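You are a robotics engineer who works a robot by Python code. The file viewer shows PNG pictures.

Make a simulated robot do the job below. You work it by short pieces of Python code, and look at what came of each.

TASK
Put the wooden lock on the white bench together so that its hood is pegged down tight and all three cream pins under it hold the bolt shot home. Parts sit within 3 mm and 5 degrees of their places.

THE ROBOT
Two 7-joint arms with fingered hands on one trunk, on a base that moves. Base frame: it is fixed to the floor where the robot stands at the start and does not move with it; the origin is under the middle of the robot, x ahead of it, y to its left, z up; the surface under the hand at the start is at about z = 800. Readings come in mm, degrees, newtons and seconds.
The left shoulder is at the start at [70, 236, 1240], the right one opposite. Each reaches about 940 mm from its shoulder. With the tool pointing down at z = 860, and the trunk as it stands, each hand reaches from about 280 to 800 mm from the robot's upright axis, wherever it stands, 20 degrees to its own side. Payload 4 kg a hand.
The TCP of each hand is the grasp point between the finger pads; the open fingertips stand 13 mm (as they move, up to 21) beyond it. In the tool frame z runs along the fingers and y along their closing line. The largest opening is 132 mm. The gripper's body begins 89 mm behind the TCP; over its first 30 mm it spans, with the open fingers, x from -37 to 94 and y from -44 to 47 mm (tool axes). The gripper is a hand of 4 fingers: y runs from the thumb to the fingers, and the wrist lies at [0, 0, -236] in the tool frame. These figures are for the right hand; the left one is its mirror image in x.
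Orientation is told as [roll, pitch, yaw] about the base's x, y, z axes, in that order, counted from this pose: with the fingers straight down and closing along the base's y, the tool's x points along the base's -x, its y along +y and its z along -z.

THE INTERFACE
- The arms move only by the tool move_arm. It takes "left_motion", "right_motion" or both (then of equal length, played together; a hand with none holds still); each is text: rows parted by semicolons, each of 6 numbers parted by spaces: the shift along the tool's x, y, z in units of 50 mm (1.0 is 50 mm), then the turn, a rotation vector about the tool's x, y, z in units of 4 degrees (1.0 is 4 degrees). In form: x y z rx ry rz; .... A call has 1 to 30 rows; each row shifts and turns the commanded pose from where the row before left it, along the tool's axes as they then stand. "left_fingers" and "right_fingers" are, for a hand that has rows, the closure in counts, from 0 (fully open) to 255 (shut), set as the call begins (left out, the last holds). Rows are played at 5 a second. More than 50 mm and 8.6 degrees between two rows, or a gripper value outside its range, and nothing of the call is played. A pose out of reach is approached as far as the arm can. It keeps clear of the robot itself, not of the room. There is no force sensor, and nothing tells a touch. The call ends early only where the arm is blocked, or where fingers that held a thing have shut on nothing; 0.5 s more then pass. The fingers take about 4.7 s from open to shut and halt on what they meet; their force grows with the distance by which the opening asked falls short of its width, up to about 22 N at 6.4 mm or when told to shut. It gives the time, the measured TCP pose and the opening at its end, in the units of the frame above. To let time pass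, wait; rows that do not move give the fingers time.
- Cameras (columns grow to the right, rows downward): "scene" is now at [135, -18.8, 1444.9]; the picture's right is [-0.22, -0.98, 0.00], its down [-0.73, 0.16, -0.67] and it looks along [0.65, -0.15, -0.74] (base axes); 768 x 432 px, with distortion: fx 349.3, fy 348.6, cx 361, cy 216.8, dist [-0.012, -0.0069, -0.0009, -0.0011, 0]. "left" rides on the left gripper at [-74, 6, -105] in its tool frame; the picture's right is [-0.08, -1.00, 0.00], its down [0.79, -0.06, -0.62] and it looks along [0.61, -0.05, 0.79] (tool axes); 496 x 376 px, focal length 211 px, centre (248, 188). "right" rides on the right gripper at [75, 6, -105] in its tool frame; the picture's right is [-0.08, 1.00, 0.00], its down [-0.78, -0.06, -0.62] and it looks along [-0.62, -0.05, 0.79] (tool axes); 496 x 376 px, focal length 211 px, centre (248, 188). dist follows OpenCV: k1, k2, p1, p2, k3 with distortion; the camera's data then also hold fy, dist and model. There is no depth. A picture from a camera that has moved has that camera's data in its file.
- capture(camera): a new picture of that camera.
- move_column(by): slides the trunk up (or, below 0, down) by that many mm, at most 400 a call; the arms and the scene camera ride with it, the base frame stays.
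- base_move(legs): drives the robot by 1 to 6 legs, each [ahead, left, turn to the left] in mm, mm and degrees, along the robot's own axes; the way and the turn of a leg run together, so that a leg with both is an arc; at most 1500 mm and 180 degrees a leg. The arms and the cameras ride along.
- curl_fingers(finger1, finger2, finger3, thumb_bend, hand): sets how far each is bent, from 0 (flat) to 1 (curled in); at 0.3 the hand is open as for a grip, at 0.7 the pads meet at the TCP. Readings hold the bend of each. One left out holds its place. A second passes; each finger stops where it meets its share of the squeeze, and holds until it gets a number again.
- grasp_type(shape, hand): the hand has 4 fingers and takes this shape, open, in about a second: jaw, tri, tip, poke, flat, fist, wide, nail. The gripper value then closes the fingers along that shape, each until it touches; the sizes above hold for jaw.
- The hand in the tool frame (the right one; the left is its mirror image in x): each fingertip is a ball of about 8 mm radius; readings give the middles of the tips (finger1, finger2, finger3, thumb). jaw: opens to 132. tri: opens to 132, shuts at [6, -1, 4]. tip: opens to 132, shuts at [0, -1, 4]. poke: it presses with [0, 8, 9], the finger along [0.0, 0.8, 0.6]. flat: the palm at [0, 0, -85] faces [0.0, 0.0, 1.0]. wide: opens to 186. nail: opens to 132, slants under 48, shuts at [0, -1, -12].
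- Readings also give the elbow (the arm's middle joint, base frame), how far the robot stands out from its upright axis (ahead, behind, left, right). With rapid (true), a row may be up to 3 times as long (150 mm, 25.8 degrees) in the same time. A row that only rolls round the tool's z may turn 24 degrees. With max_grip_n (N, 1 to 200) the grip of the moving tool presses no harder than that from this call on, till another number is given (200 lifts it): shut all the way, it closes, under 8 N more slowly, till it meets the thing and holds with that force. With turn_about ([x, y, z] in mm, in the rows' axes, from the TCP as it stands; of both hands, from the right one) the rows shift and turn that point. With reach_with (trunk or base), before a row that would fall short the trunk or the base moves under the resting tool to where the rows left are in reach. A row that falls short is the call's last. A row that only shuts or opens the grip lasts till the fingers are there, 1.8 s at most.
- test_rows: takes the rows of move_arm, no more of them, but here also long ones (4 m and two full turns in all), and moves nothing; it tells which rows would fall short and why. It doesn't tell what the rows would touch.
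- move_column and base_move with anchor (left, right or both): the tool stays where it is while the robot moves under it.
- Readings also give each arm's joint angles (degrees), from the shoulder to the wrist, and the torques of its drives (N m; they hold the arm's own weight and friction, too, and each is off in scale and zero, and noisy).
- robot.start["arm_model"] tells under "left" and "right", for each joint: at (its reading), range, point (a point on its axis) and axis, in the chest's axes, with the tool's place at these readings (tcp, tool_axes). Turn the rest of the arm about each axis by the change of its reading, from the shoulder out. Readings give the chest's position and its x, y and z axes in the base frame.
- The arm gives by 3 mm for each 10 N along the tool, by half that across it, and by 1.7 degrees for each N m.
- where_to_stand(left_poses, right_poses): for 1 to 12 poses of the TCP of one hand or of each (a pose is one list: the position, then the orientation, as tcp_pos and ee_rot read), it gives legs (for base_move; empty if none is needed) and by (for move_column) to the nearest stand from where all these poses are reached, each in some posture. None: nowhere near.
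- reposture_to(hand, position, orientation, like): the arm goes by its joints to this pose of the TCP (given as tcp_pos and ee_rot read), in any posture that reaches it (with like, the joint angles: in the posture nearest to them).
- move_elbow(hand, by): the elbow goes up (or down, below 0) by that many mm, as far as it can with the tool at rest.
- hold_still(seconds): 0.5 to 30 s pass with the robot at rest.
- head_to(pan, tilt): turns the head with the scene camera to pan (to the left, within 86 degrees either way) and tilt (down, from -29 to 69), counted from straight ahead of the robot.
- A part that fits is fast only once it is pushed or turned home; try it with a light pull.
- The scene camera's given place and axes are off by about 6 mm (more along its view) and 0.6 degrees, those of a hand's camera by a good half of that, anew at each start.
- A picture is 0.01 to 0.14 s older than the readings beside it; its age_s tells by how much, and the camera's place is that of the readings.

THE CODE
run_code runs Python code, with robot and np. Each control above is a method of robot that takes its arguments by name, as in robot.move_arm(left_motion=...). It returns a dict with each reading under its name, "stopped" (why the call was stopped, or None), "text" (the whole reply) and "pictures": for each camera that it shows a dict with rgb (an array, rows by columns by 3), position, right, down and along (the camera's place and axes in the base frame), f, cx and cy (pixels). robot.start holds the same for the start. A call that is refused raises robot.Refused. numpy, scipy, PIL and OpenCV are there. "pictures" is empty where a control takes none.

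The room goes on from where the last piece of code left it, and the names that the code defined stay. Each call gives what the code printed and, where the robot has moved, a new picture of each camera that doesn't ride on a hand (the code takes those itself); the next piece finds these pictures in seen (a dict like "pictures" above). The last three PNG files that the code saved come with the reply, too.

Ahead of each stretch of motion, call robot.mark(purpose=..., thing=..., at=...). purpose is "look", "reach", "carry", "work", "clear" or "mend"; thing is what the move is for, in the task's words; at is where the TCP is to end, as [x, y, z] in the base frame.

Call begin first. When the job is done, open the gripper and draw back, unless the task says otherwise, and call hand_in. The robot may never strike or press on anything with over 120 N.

Request:
begin()

```text
The code runs in /workdir/runs/start0.
time_s: 0.0
left_tcp_pos: [400.1, 91.3, 1164.0]
left_ee_rot: [0.0, 0.2, 0.0]
left_finger_gap: 131.7
left_shape: jaw
left_bend: [0.3, 0.3, 0.3, 0.3]
left_fingertips: [[-22.5, 73.1, 5.0], [-0.3, 73.4, 5.2], [22.6, 74.2, 4.6], [1.1, -75.2, 4.6]]
left_joint angles: [134.7, 27.9, -97.1, 118.1, -83.6, 41.3, -89.8]
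left_joint torques: [21.9, 0.0, 6.57, -4.18, 0.16, -0.04, 0.07]
left_elbow: [301.9, 369.1, 1465.6]
right_tcp_pos: [479.2, -291.4, 1151.2]
right_ee_rot: [0.1, 0.1, 0.0]
right_finger_gap: 132.0
right_shape: jaw
right_bend: [0.3, 0.3, 0.3, 0.3]
right_fingertips: [[23.7, 73.9, 5.1], [0.7, 74.5, 5.5], [-22.7, 73.8, 4.8], [0.3, -74.7, 3.5]]
right_joint angles: [-20.2, 146.4, 30.0, 110.9, -63.0, 45.7, 58.3]
right_joint torques: [12.85, 6.1, 6.43, -5.65, 0.05, -0.06, -0.29]
right_elbow: [198.8, -415.1, 1514.1]
trunk travel left (down, up): [-719.0, 221.0]
robot x, y, heading: [-0.9, -2.5, 0.1]
stands out: [532.0, 288.0, 435.0, 497.0]
chest position: [3.2, 0.3, 1240.4]
chest axes: [[1.0, 0.0, -0.003], [0.0, 1.0, 0.0005], [0.003, -0.0005, 1.0]]
head pan, tilt: [-12.6, 47.9]
at 0 s; pictures: scene
```

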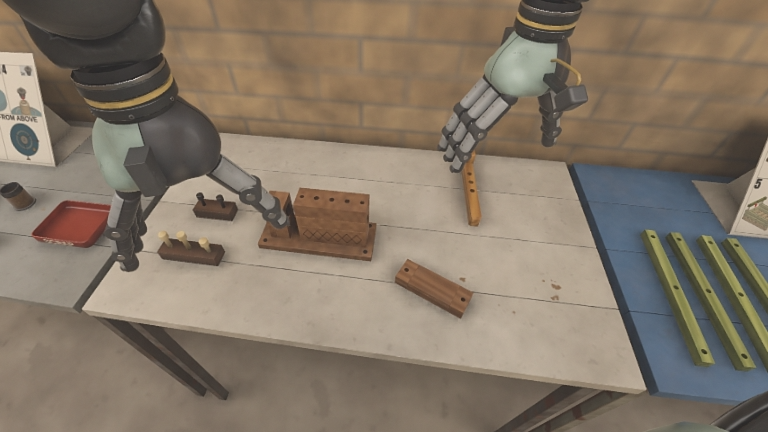

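```python
from PIL import Image
import cv2, json
print(robot.start.keys())
print(robot.start['arm_model'])
P={}
for c in ['scene','left','right']:
    r=robot.capture(camera=c)
    p=r['pictures'][c]; P[c]=p
    print(c,{k:v for k,v in p.items() if k!='rgb'})
im=Image.fromarray(P['scene']['rgb'])
im.crop((130,130,530,340)).resize((1600,840),Image.LANCZOS).save('s.png')
Image.fromarray(P['left']['rgb']).resize((1240,940),Image.LANCZOS).save('l.png')
Image.fromarray(P['right']['rgb']).resize((1240,940),Image.LANCZOS).save('r.png')
```

```text
dict_keys(['stopped', 'text', 'time_s', 'left_tcp_pos', 'left_ee_rot', 'left_finger_gap', 'left_shape', 'left_bend', 'left_fingertips', 'left_joint angles', 'left_joint torques', 'left_elbow', 'right_tcp_pos', 'right_ee_rot', 'right_finger_gap', 'right_shape', 'right_bend', 'right_fingertips', 'right_joint angles', 'right_joint torques', 'right_elbow', 'trunk travel left (down, up)', 'robot x, y, heading', 'stands out', 'chest position', 'chest axes', 'head pan, tilt', 'pictures', 'arm_model'])
{'left': {'at': [134.69, 27.86, -97.08, 118.14, -83.64, 41.26, -89.83], 'range': [[-66.0, 170.0], [-23.0, 147.0], [-147.0, 147.0], [2.0, 144.0], [-84.0, 84.0], [-115.0, 115.0], [-172.0, 172.0]], 'point': [[66.3, 162.9, 0.4], [66.3, 236.1, 0.4], [131.6, 284.9, 65.3], [297.0, 371.0, 224.4], [340.4, 92.5, 222.2], [392.5, 92.3, 163.5], [392.7, 92.3, 108.5]], 'axis': [[0.0, -1.0, 0.0005], [-0.7054, 0.0004, 0.7088], [-0.6267, -0.4676, -0.6234], [0.6592, 0.1086, -0.7441], [-0.7486, 0.0013, -0.663], [0.0025, 1.0, -0.0008], [-0.0047, 0.0009, 1.0]], 'slides': [False, False, False, False, False, False, False], 'tcp': [393.6, 92.1, -72.9], 'tool_axes': [[-1.0, -0.0005, -0.0047], [-0.0005, 1.0, -0.0009], [0.0047, -0.0009, -1.0]]}, 'right': {'at': [-20.17,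 146.44, 29.98, 110.91, -62.96, 45.7, 58.26], 'range': [[-66.0, 170.0], [-23.0, 147.0], [-147.0, 147.0], [2.0, 144.0], [-84.0, 84.0], [-115.0, 115.0], [-172.0, 172.0]], 'point': [[66.3, -161.6, 0.6], [66.3, -234.9, 0.6], [96.0, -292.4, 82.2], [193.8, -413.7, 271.5], [421.6, -261.0, 206.1], [469.7, -290.6, 151.6], [469.9, -290.6, 96.6]], 'axis': [[0.0, -1.0, 0.0005], [-0.9397, 0.0002, 0.3419], [0.2849, -0.5525, 0.7833], [-0.3058, 0.7221, 0.6205], [0.5903, -0.3675, 0.7186], [0.5263, 0.8503, 0.0025], [0.0049, -0.0001, -1.0]], 'slides': [False, False, False, False, False, False, False], 'tcp': [470.8, -290.6, -84.8], 'tool_axes': [[-1.0, 0.0003, -0.0049], [0.0003, 1.0, -0.0001], [0.0049, -0.0001, -1.0]]}}
scene {'position': array([ 135. ,  -18.8, 1444.9]), 'right': array([-2.184e-01, -9.759e-01,  1.000e-04]), 'down': array([-0.7265,  0.1625, -0.6676]), 'along': array([ 0.6515, -0.1459, -0.7445]), 'f': 349.3, 'cx': 361.0, 'cy': 216.8, 'fy': 348.6, 'dist': array([-0.012 , -0.0069, -0.0009, -0.0011,  0.    ]), 'model': 'radial', 'age_s': 0.124}
left {'position': array([ 476.3,   98.4, 1268.1]), 'right': array([ 7.77e-02, -9.97e-01,  8.00e-04]), 'down': array([-0.7833, -0.0605,  0.6187]), 'along': array([-0.6168, -0.0487, -0.7857]), 'f': 210.7, 'cx': 248.0, 'cy': 188.0, 'age_s': 0.11}
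right {'position': array([ 403.2, -284.8, 1257.5]), 'right': array([0.0785, 0.9969, 0.0019]), 'down': array([ 0.7857, -0.063 ,  0.6154]), 'along': array([ 0.6136, -0.0468, -0.7882]), 'f': 210.7, 'cx': 248.0, 'cy': 188.0, 'age_s': 0.087}
at 0 s; pictures: s.png, l.png, r.png
```

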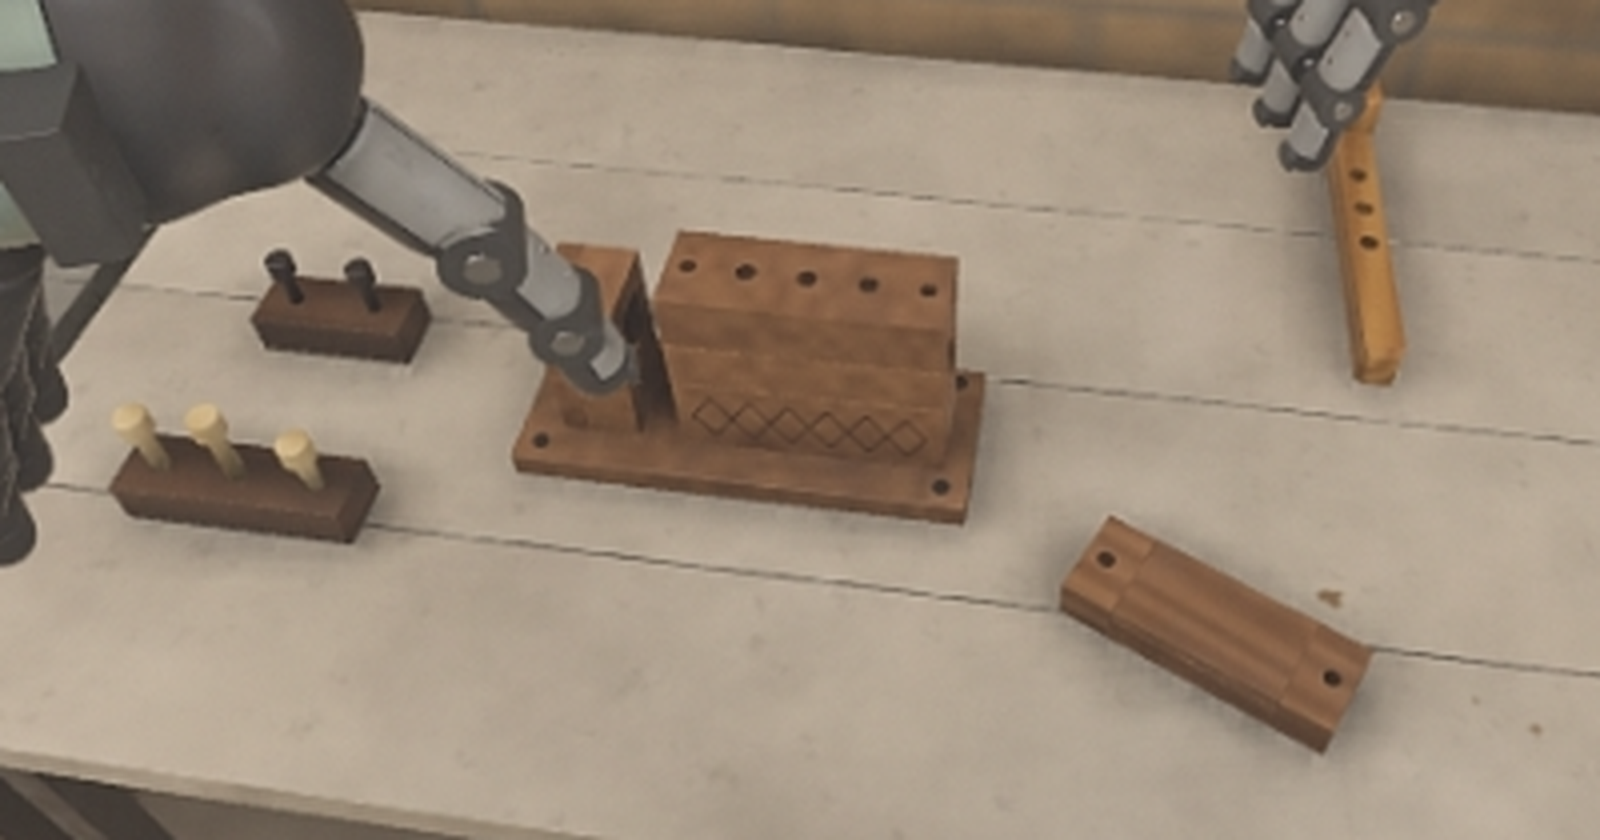

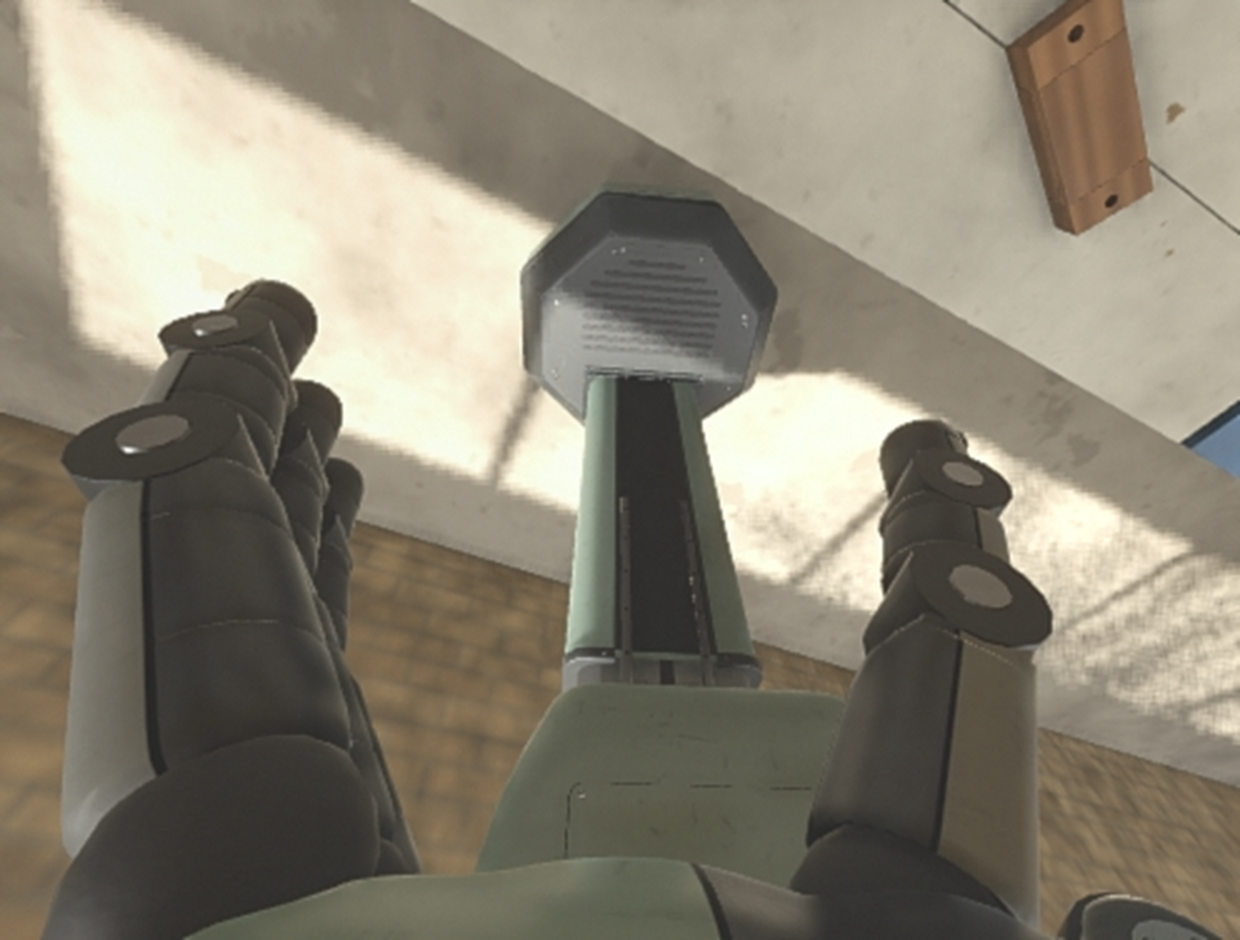

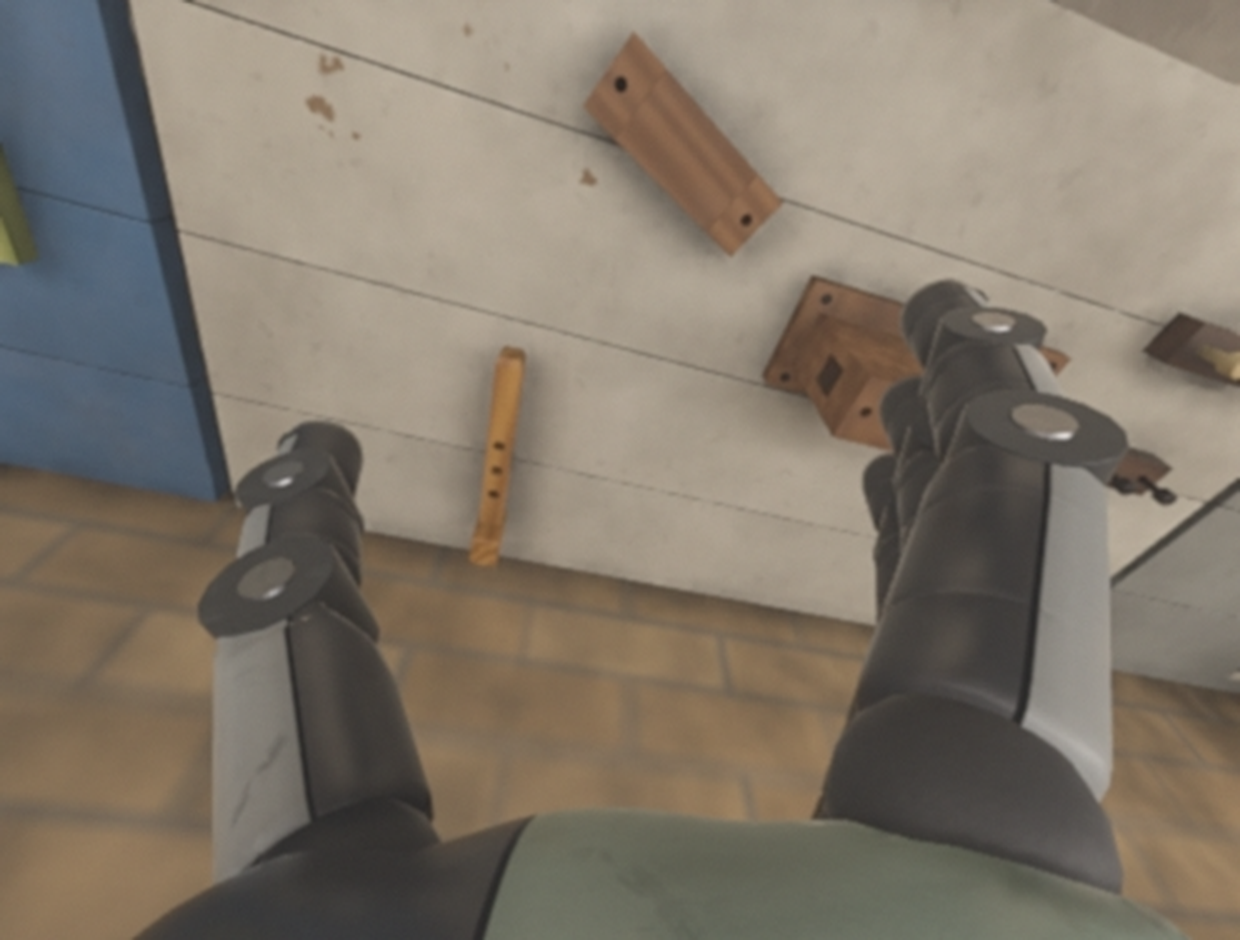

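```python
from scipy.spatial.transform import Rotation as Rot
from PIL import ImageDraw
def KD(p):
    K=np.array([[p['f'],0,p['cx']],[0,p.get('fy',p['f']),p['cy']],[0,0,1.]])
    return K,np.array(p.get('dist',np.zeros(5)),float)
def camR(p):
    M=np.array([p['right'],p['down'],p['along']],float).T
    u,s,vt=np.linalg.svd(M); return u@vt
def ray(p,u,v):
    K,D=KD(p)
    x=cv2.undistortPoints(np.array([[[u,v]]],float),K,D)[0,0]
    d=camR(p)@np.array([x[0],x[1],1.]); return np.array(p['position'],float),d/np.linalg.norm(d)
def bp(p,u,v,z):
    o,d=ray(p,u,v); return o+d*(z-o[2])/d[2]
def proj(p,X):
    X=np.atleast_2d(np.array(X,float)); K,D=KD(p)
    Xc=(X-np.array(p['position']))@camR(p)
    return cv2.projectPoints(Xc,np.zeros(3),np.zeros(3),K,D)[0][:,0]
def tri(obs):
    A=np.zeros((3,3));b=np.zeros(3);rs=[]
    for p,u,v in obs:
        o,d=ray(p,u,v);M=np.eye(3)-np.outer(d,d);A+=M;b+=M@o;rs.append((o,M))
    X=np.linalg.solve(A,b)
    return X,[round(float(np.linalg.norm(M@(X-o))),1) for o,M in rs]
def zoom(p,box,s,name,pts=None,grid=10,gamma=1.0):
    rgb=p['rgb'] if isinstance(p,dict) else p
    if gamma!=1: rgb=(255*(rgb/255.)**gamma).astype(np.uint8)
    im=Image.fromarray(rgb).crop(box).resize(((box[2]-box[0])*s,(box[3]-box[1])*s),Image.BICUBIC)
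    d=ImageDraw.Draw(im)
    if grid:
        for x in range((box[0]//grid+1)*grid,box[2],grid):
            X=(x-box[0]+.5)*s; d.line([(X,0),(X,8)],fill=(255,0,0)); d.text((X-8,10),str(x),fill=(255,0,0))
        for y in range((box[1]//grid+1)*grid,box[3],grid):
            Y=(y-box[1]+.5)*s; d.line([(0,Y),(8,Y)],fill=(255,0,0)); d.text((10,Y-5),str(y),fill=(255,0,0))
    if pts is not None:
        for u,v in pts:
            X=(u-box[0]+.5)*s;Y=(v-box[1]+.5)*s
            d.line([(X-5,Y),(X+5,Y)],fill=(0,255,255));d.line([(X,Y-5),(X,Y+5)],fill=(0,255,255))
    im.save(name)
def unz(box,s,X,Y): return (X/s+box[0]-.5,Y/s+box[1]-.5)
def cap(c,n=4):
    ps=[robot.capture(camera=c)['pictures'][c] for i in range(n)]
    p=dict(ps[-1]); p['rgb']=np.round(np.mean([q['rgb'].astype(float) for q in ps],0)).astype(np.uint8)
    p['sd']=float(np.std([q['rgb'].astype(float) for q in ps],0).mean())
    return p
S0=cap('scene');R0=cap('right');L0=P['left']
print(S0['sd'],R0['sd'],S0['position'],R0['position'])
zoom(S0,(245,175,395,275),10,'a.png')
zoom(S0,(145,180,255,275),12,'b.png')
zoom(R0,(170,0,390,240),5,'c.png')
```

```text
0.6056872735473569 4.081804783453297 [ 135.   -18.8 1444.9] [ 403.2 -284.8 1257.5]
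at 0 s; pictures: a.png, b.png, c.png
```

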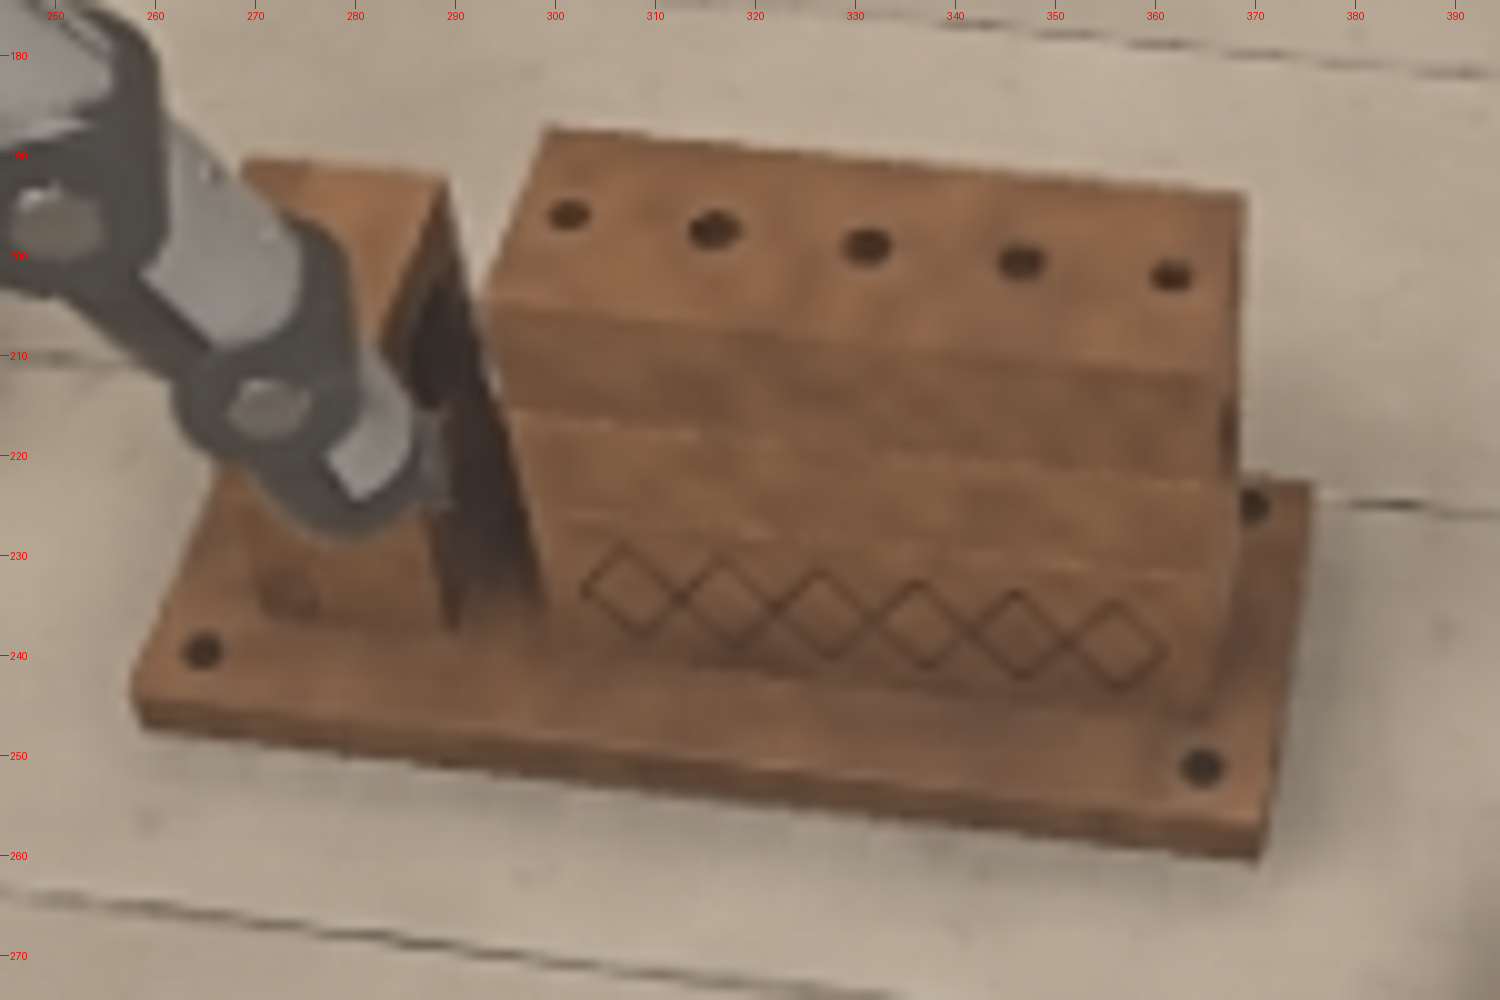

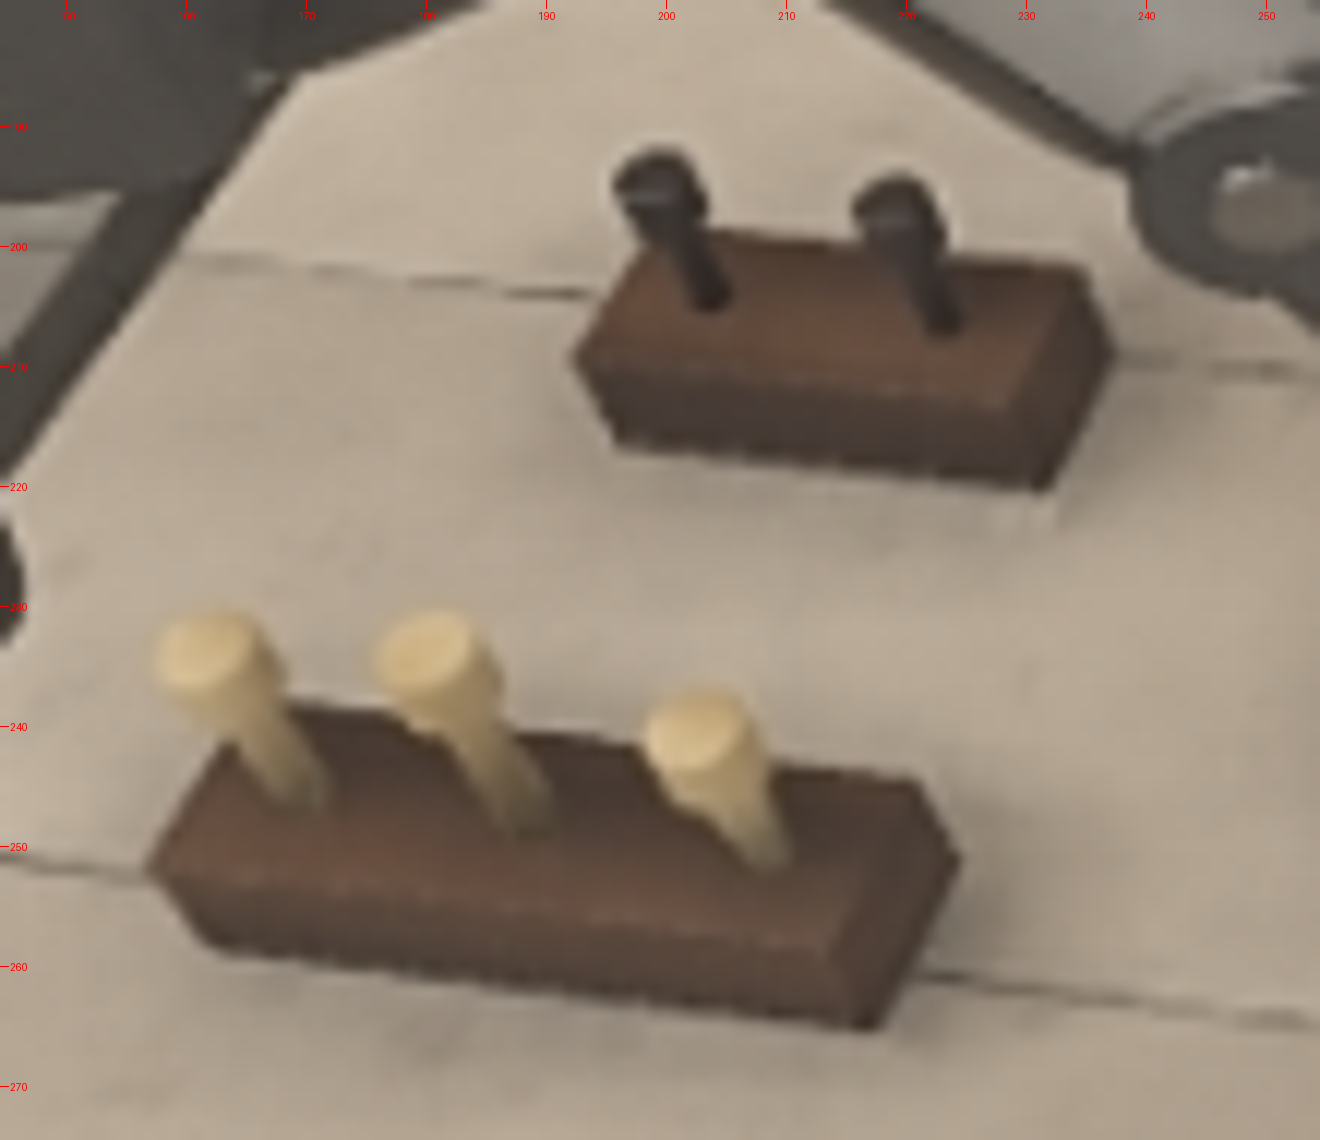

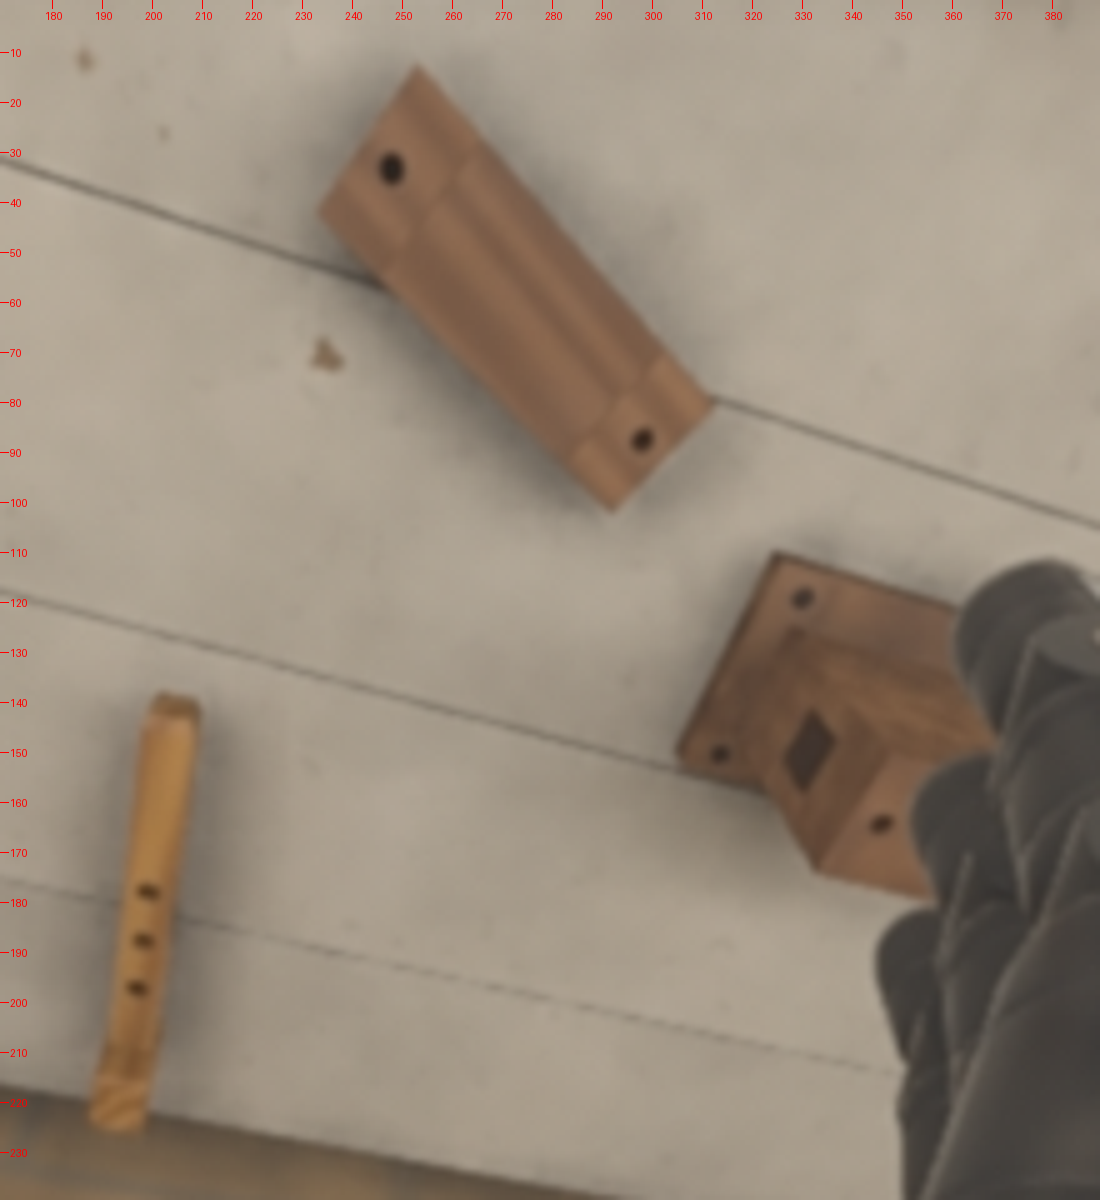

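```python
np.set_printoptions(precision=1,suppress=True)
def blob(p,u,v,r=4,dark=True):
    g=p['rgb'].astype(float).mean(2)
    for it in range(3):
        u0,v0=int(round(u)),int(round(v))
        w=g[v0-r:v0+r+1,u0-r:u0+r+1]
        if not dark: w=-w
        bg=np.median(np.r_[w[0],w[-1],w[:,0],w[:,-1]])
        a=np.clip((bg-w)/(bg-w.min())-0.3,0,0.45)
        yy,xx=np.mgrid[-r:r+1,-r:r+1]
        u=u0+(a*xx).sum()/a.sum(); v=v0+(a*yy).sum()/a.sum()
    return u,v
zoom(S0,(385,140,505,325),7,'a.png')
zoom(L0,(390,0,480,110),10,'b.png')
hs=[blob(S0,u,v) for u,v in [(301.4,196),(316,197.5),(331,199),(346.7,200.7),(361.6,202)]]
print(hs)
print('peg hole R',tri([(S0,*hs[4]),(R0,*blob(R0,345.6,164.3))]))
print('screw FR',tri([(S0,*blob(S0,364.7,251.2)),(R0,*blob(R0,330,119))]))
print('screw BR',tri([(S0,369.5,225),(R0,*blob(R0,313.5,150.3))]))
h1=[(S0,*blob(S0,406,269.5)),(R0,*blob(R0,298,87.5)),(L0,*blob(L0,430,13))]
h2=[(S0,*blob(S0,462.5,299)),(R0,*blob(R0,248,33)),(L0,*blob(L0,444,80))]
print('hood',tri(h1),tri(h2),tri(h1[1:]),tri(h2[1:]))
for a,b in [((471.7,190.3),(199.2,178)),((470.3,181.7),(198.2,187.7)),((469,173.5),(197,197))]:
    print('bolt',tri([(S0,*blob(S0,*a,r=3)),(R0,*blob(R0,*b,r=3))]))
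sp=[(S0,*blob(S0,462,279,r=5)),(R0,*blob(R0,235,70.5,r=6)),(L0,*blob(L0,470,44,r=6))]
print('spot',tri(sp),tri(sp[1:]))
```

```text
[(np.float64(301.43309750845896), np.float64(196.05075361427254)), (np.float64(315.90031691155286), np.float64(197.5987707673101)), (np.float64(331.28499899859804), np.float64(199.18085319447226)), (np.float64(346.65781135754327), np.float64(200.8562027784548)), (np.float64(361.6299247454626), np.float64(202.22661207023756))]
peg hole R (array([ 612.4, -127.6,  941. ]), [1.3, 1.3])
screw FR (array([ 573.7, -126.2,  827.6]), [1.6, 1.6])
screw BR (array([ 641.6, -153.2,  830.6]), [1.5, 1.5])
hood (array([ 509.3, -197.4,  824.7]), [3.4, 3.0, 2.6]) (array([ 418.2, -285.4,  824.6]), [3.3, 2.1, 2.6]) (array([ 509.1, -196.3,  821.6]), [1.9, 1.9]) (array([ 417.2, -285.4,  820.4]), [1.0, 1.0])
bolt (array([ 682.2, -421. ,  849.6]), [0.5, 0.5])
bolt (array([ 708.7, -428.7,  852.7]), [0.4, 0.4])
bolt (array([ 739.8, -439.2,  851.3]), [0.9, 0.9])
spot (array([ 475.1, -315. ,  797.4]), [2.8, 2.1, 2.0]) (array([ 474.7, -315. ,  794.1]), [1.1, 1.1])
at 0 s; pictures: a.png, b.png
```

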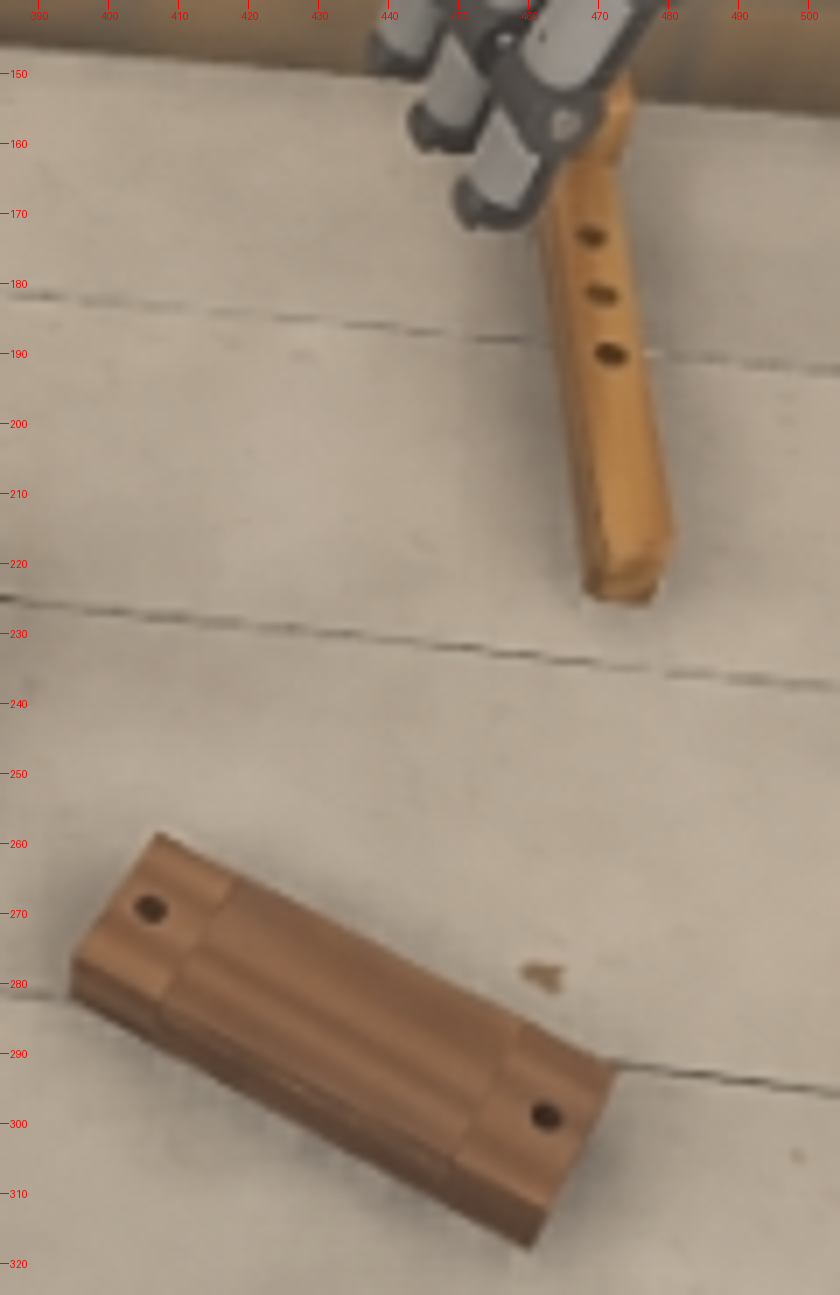

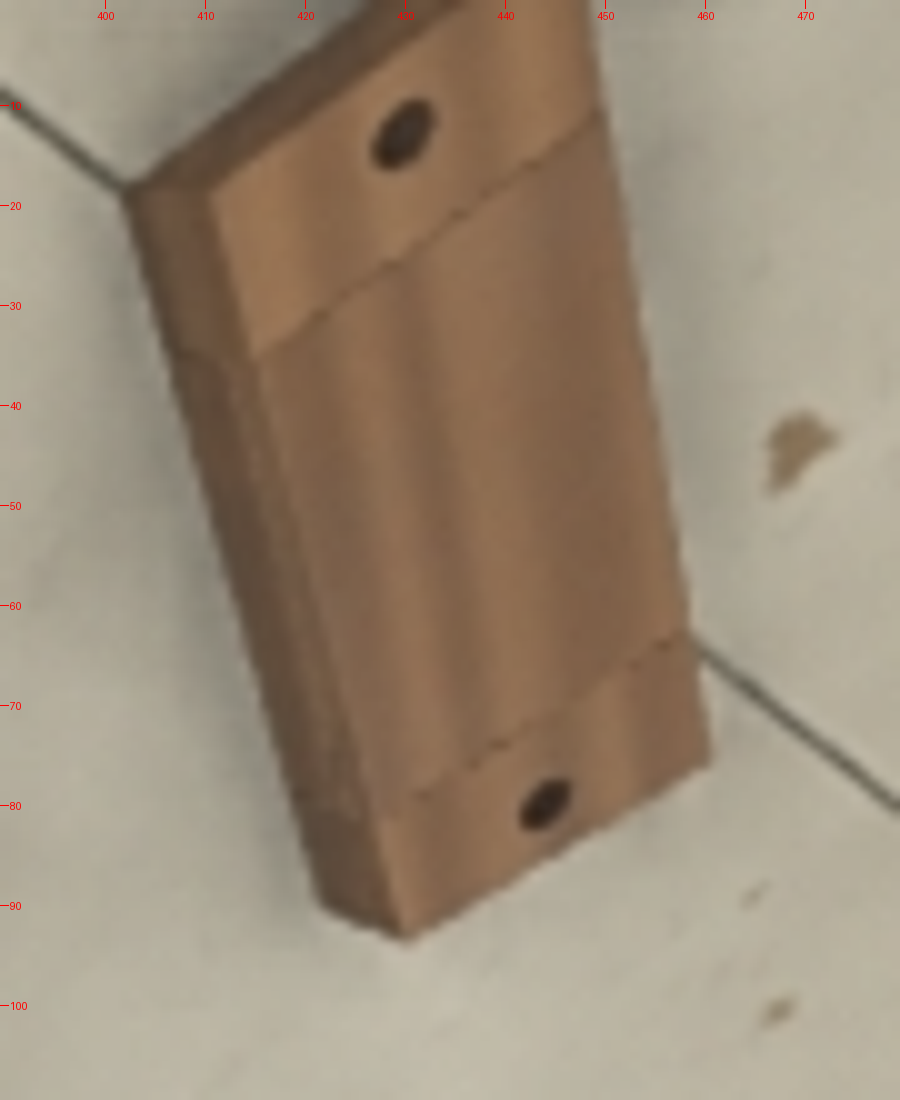

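```python
zoom(S0,(500,140,680,410),5,'a.png')
zoom(R0,(0,0,220,220),5,'b.png')
zoom(R0,(400,100,496,250),8,'c.png')
```

```text
at 0 s; pictures: a.png, b.png, c.png
```

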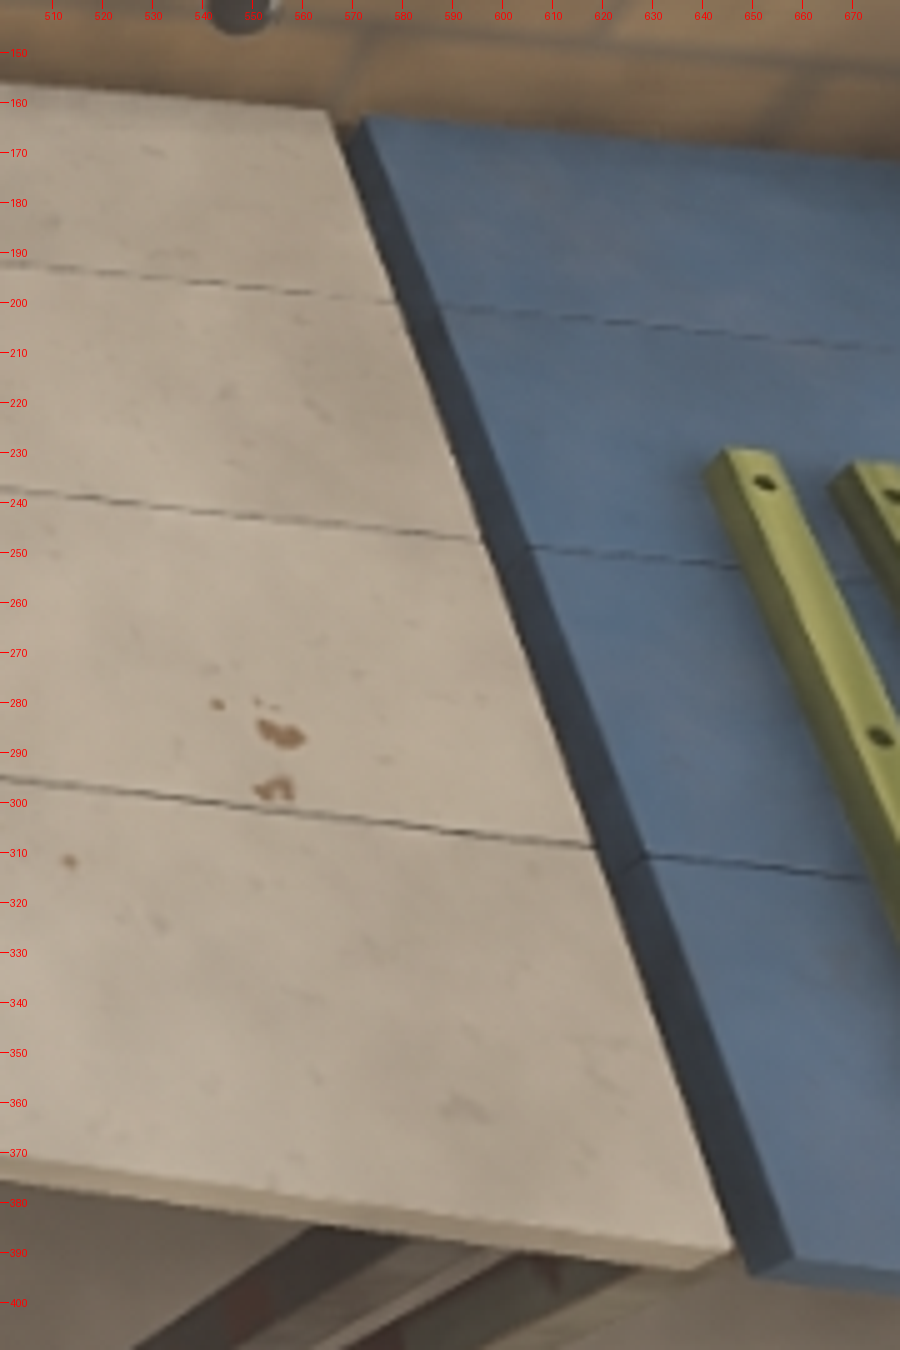

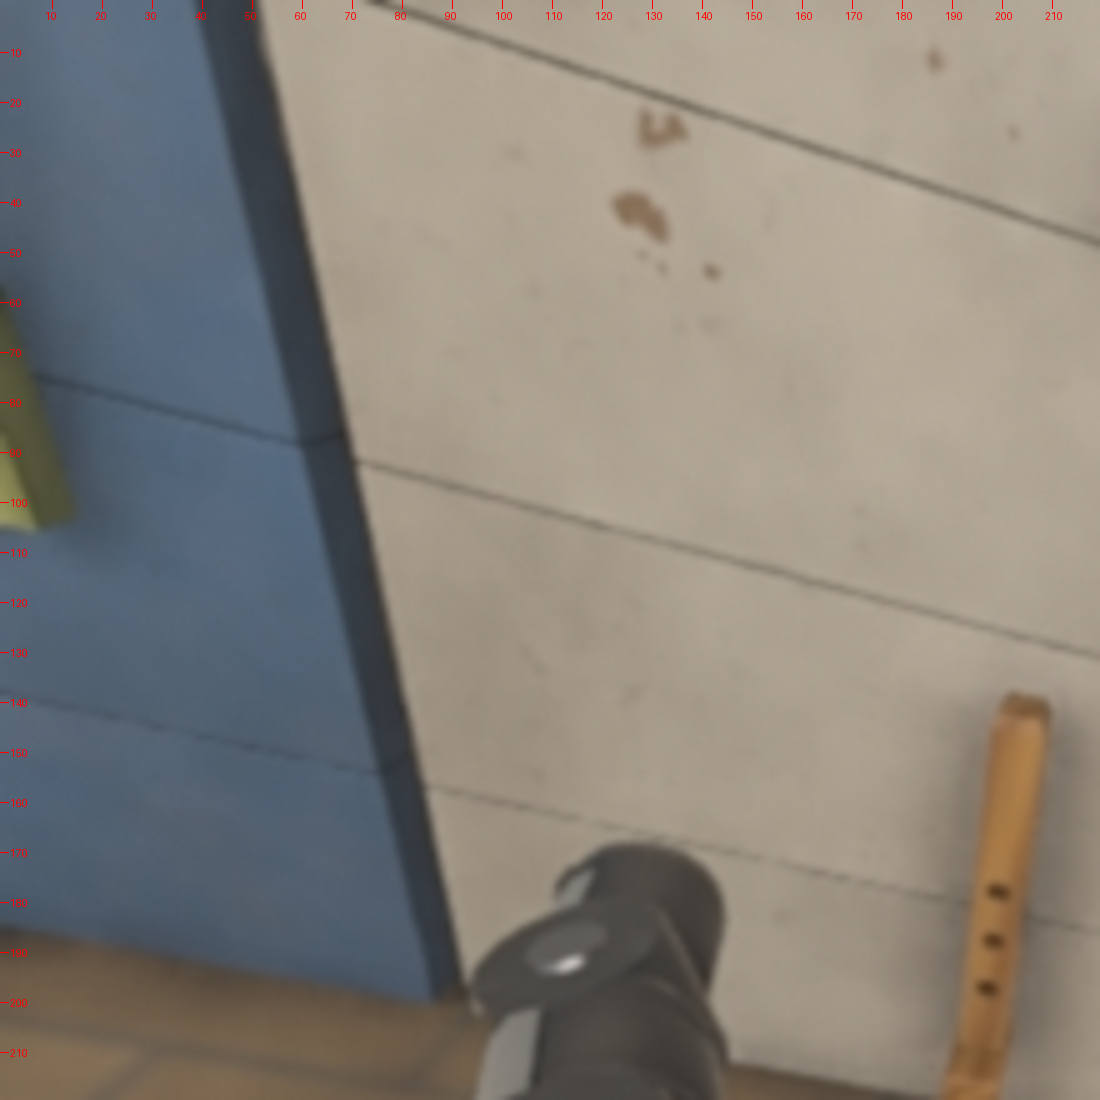

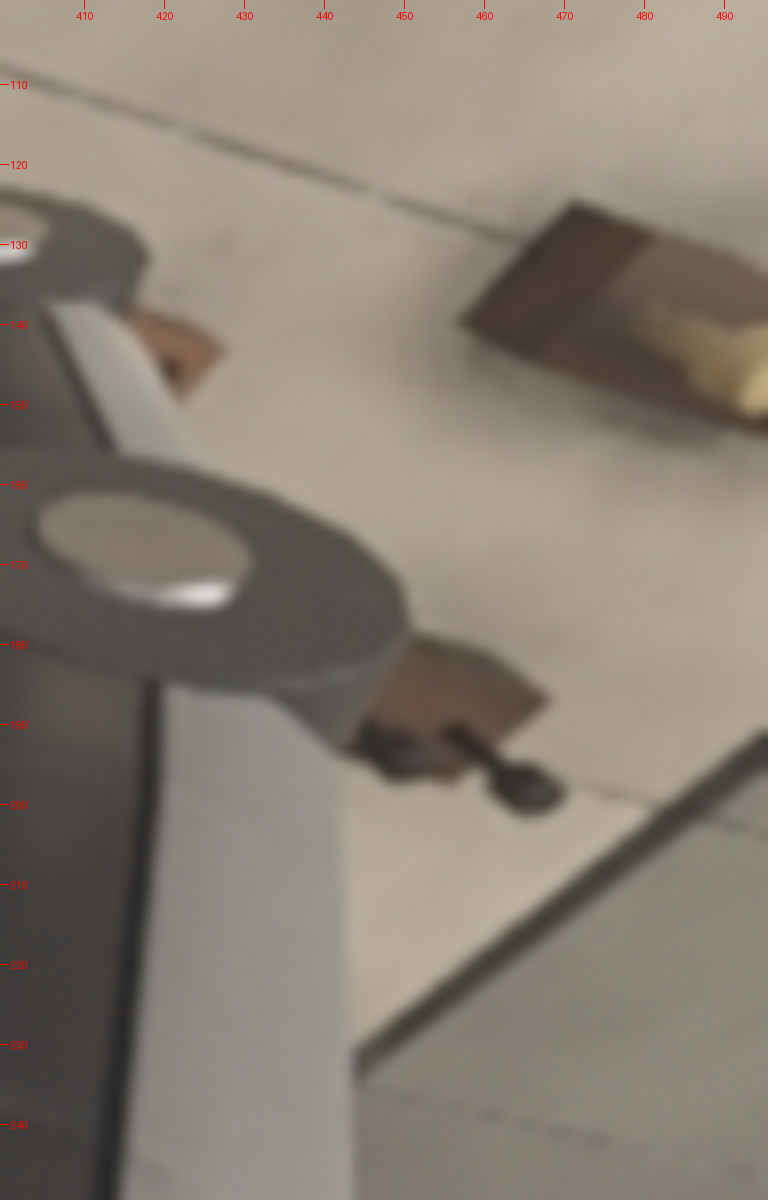

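```python
from scipy.optimize import least_squares
PICS={'S0':('scene',S0),'R0':('right',R0),'L0':('left',L0)}
OBS=[]  # (pic, landmark, u, v, sigma)
def ob(pic,lm,u,v,sig=0.3,r=None):
    if r: u,v=blob(PICS[pic][1],u,v,r)
    OBS[:]=[o for o in OBS if not(o[0]==pic and o[1]==lm)]
    OBS.append((pic,lm,float(u),float(v),sig))
# landmark names 'group:name' share a height within a group
for i,h in enumerate(hs): ob('S0','top:h%d'%(4-i),*h)
ob('R0','top:h0',345.6,164.3,r=4)
ob('S0','scr:FR',364.7,251.2,r=4);ob('R0','scr:FR',330,119,r=4)
ob('S0','scr:BR',369.5,225,.5);ob('R0','scr:BR',313.5,150.3,r=4)
ob('S0','scr:FL',264.7,239.5,r=4);ob('R0','scr:FL',420,145.7,1)
for (p,u,v),n in zip(h1,['S0','R0','L0']): ob(n,'hood:1',u,v)
for (p,u,v),n in zip(h2,['S0','R0','L0']): ob(n,'hood:2',u,v)
for i,(a,b) in enumerate([((471.7,190.3),(199.2,178)),((470.3,181.7),(198.2,187.7)),((469,173.5),(197,197))]):
    ob('S0','bolt:%d'%i,*a,r=3);ob('R0','bolt:%d'%i,*b,r=3)
for (p,u,v),n in zip(sp,['S0','R0','L0']): ob(n,'tab:s1',u,v,.5)
ob('S0','tab:s2',543,280.4,r=3);ob('R0','tab:s2',141.7,54,r=3)
ob('S0','tab:s3',513.4,311.7,r=3);ob('R0','tab:s3',186.5,11.5,r=4);ob('L0','tab:s3',467.2,100.7,r=4)
ob('S0','tab:s4',555.6,286.5,.6);ob('R0','tab:s4',127.8,42.3,.6)
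ob('S0','tab:e1',595.7,247.7,.7);ob('R0','tab:e1',70.4,91.5,.7)
ob('S0','tab:e2',578.7,200,.7);ob('R0','tab:e2',83.8,156.5,.7)
ob('S0','tab:bc',572.3,162.3,.8);ob('R0','tab:bc',85.5,200,.8)
ob('S0','tab:rk1',217.7,265.4,.7);ob('R0','tab:rk1',471.3,124.3,.7)
ob('S0','tab:rk2',224.7,251,.7);ob('R0','tab:rk2',456.5,139.7,.7)
ob('S0','rack:pg1',192,209.3,.7);ob('R0','rack:pg1',468.5,187,.7)
ob('S0','top:BR',369.3,193.7,.7);ob('R0','top:BR',332.3,174,.7)
CAL={c:np.zeros(6) for c in ['scene','right','left']}
PN={}
def corr(p,d):
    q=dict(p);R=camR(p);q['position']=np.array(p['position'])+R@d[:3]
    R2=R@Rot.from_rotvec(np.radians(d[3:])).as_matrix()
    q['right'],q['down'],q['along']=R2.T
    if 'dist' not in p: q['cx']=p['cx']-.5;q['cy']=p['cy']-.5
    return q
def C(name):
    c,p=PICS[name]; return corr(p,CAL[c]+PN.get(name,0))
LM={}
def fproj(q,X):
    Xc=(X-q['position'])@np.array([q['right'],q['down'],q['along']]).T
    x=Xc[:,0]/Xc[:,2];y=Xc[:,1]/Xc[:,2]
    if 'dist' in q:
        k1,k2,p1,p2,k3=q['dist'];r2=x*x+y*y;f=1+k1*r2+k2*r2*r2
        x,y=x*f+2*p1*x*y+p2*(r2+2*x*x),y*f+p1*(r2+2*y*y)+2*p2*x*y
    return np.c_[q['f']*x+q['cx'],q.get('fy',q['f'])*y+q['cy']]
def BA(sp=0.3,sr=0.05,verbose=True):
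    names=sorted({o[1] for o in OBS});groups=sorted({n.split(':')[0] for n in names})
    pics=sorted({o[0] for o in OBS});cams=['scene','right','left']
    for n in names:
        if n not in LM:
            os_=[(C(o[0]),o[2],o[3]) for o in OBS if o[1]==n]
            LM[n]=tri(os_)[0] if len(os_)>1 else bp(*os_[0],850)
    gi=np.array([groups.index(n.split(':')[0]) for n in names])
    x0=np.r_[np.concatenate([CAL[c] for c in cams]),np.zeros(6*len(pics)),np.concatenate([LM[n][:2] for n in names]),[np.mean([LM[n][2] for n in names if n.split(':')[0]==g]) for g in groups]]
    a=18+6*len(pics);b=a+2*len(names)
    byp={pn:(np.array([names.index(o[1]) for o in OBS if o[0]==pn]),np.array([o[2:] for o in OBS if o[0]==pn])) for pn in pics}
    def f(x,raw=False):
        X=np.c_[x[a:b].reshape(-1,2),x[b:][gi]];res=[];out={}
        for k,pn in enumerate(pics):
            c,p=PICS[pn];ci=cams.index(c)
            q=corr(p,x[6*ci:6*ci+6]+x[18+6*k:24+6*k]);idx,uv=byp[pn]
            e=fproj(q,X[idx])-uv[:,:2];out[pn]=(idx,e)
            res.append((e/uv[:,2:]).ravel())
        if raw: return out,X
        res.append(x[:6]/[4,4,6,.4,.4,.4]);res.append(x[6:18]/([2,2,3,.25,.25,.25]*2))
        res.append(x[18:a]/([sp]*3+[sr]*3+([sp]*3+[sr]*3)*(len(pics)-1)))
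        res.append([(x[b+groups.index('tab')]-800)/5])
        return np.concatenate(res)
    s=least_squares(f,x0,loss='soft_l1',f_scale=2.);x=s.x
    cov=np.linalg.pinv(s.jac.T@s.jac);sd=np.sqrt(np.diag(cov))
    for i,c in enumerate(cams): CAL[c]=x[6*i:6*i+6]
    for k,pn in enumerate(pics): PN[pn]=x[18+6*k:24+6*k]
    out,X=f(x,True)
    for n,v in zip(names,X): LM[n]=v
    with np.printoptions(precision=2):
        for i,c in enumerate(cams): print(c,CAL[c],'+-',sd[6*i:6*i+6])
        for pn,(idx,e) in out.items():
            bad=[(names[i],ee) for i,ee in zip(idx,e) if np.abs(ee).max()>1]
            if verbose or bad: print(pn,'rms %.2f'%np.sqrt((e**2).mean()),PN[pn],bad)
    if verbose:
        for i,n in enumerate(names): print(n,LM[n],'+-',np.r_[sd[a+2*i:a+2*i+2],sd[b+gi[i]]])
BA()
```

```text
scene [-1.58 -0.07 -2.68 -0.17 -0.1   0.01] +- [2.54 2.75 3.59 0.22 0.21 0.18]
right [ 0.2   0.83  0.33 -0.06 -0.28  0.25] +- [1.82 1.77 2.2  0.21 0.18 0.19]
left [ 0.51  0.28  1.79 -0.12  0.29 -0.15] +- [1.86 1.82 2.49 0.22 0.2  0.21]
L0 rms 0.12 [ 0.01  0.01  0.02 -0.    0.01 -0.01] []
R0 rms 0.13 [ 0.    0.02  0.   -0.   -0.01  0.01] []
S0 rms 0.15 [-0.01 -0.   -0.01 -0.   -0.    0.  ] []
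bolt:0 [ 695.9 -428.6  832.3] +- [4.1 3.4 4.8]
bolt:1 [ 726.1 -438.2  832.3] +- [4.4 3.5 4.8]
bolt:2 [ 757.2 -448.6  832.3] +- [4.7 3.6 4.8]
hood:1 [ 509.3 -196.9  825.2] +- [2.3 2.  3.2]
hood:2 [ 418.1 -284.9  825.2] +- [2.2 2.2 3.2]
rack:pg1 [788.6 260.  825.4] +- [5.  4.7 4.8]
scr:BR [ 650.5 -151.2  818.4] +- [3.  2.2 3.7]
scr:FL [659.9  91.2 818.4] +- [3.3 2.9 3.7]
scr:FR [ 579.5 -123.8  818.4] +- [2.7 2.1 3.7]
tab:bc [ 768.8 -786.9  798.8] +- [5.2 6.6 3.5]
tab:e1 [ 483.8 -652.8  798.8] +- [3.  4.9 3.5]
tab:e2 [ 630.1 -710.3  798.8] +- [3.9 5.6 3.5]
tab:rk1 [625.6 199.9 798.8] +- [3.4 3.8 3.5]
tab:rk2 [662.2 186.2 798.8] +- [3.6 3.7 3.5]
tab:s1 [ 475.  -314.4  798.8] +- [2.4 2.5 3.5]
tab:s2 [ 432.9 -482.9  798.8] +- [2.5 3.4 3.5]
tab:s3 [ 380.8 -384.6  798.8] +- [2.4 2.7 3.5]
tab:s4 [ 413.6 -501.   798.8] +- [2.6 3.6 3.5]
top:BR [ 638.6 -146.3  934.1] +- [3.  2.2 3. ]
top:h0 [ 618.9 -125.5  934.1] +- [2.7 2.  3. ]
top:h1 [629.2 -96.4 934.1] +- [2.9 2.1 3. ]
top:h2 [640.9 -66.4 934.1] +- [3.  2.2 3. ]
top:h3 [652.4 -36.1 934.1] +- [3.1 2.3 3. ]
top:h4 [663.4  -7.4 934.1] +- [3.2 2.4 3. ]
at 0 s; pictures: none, as the robot has not moved
```

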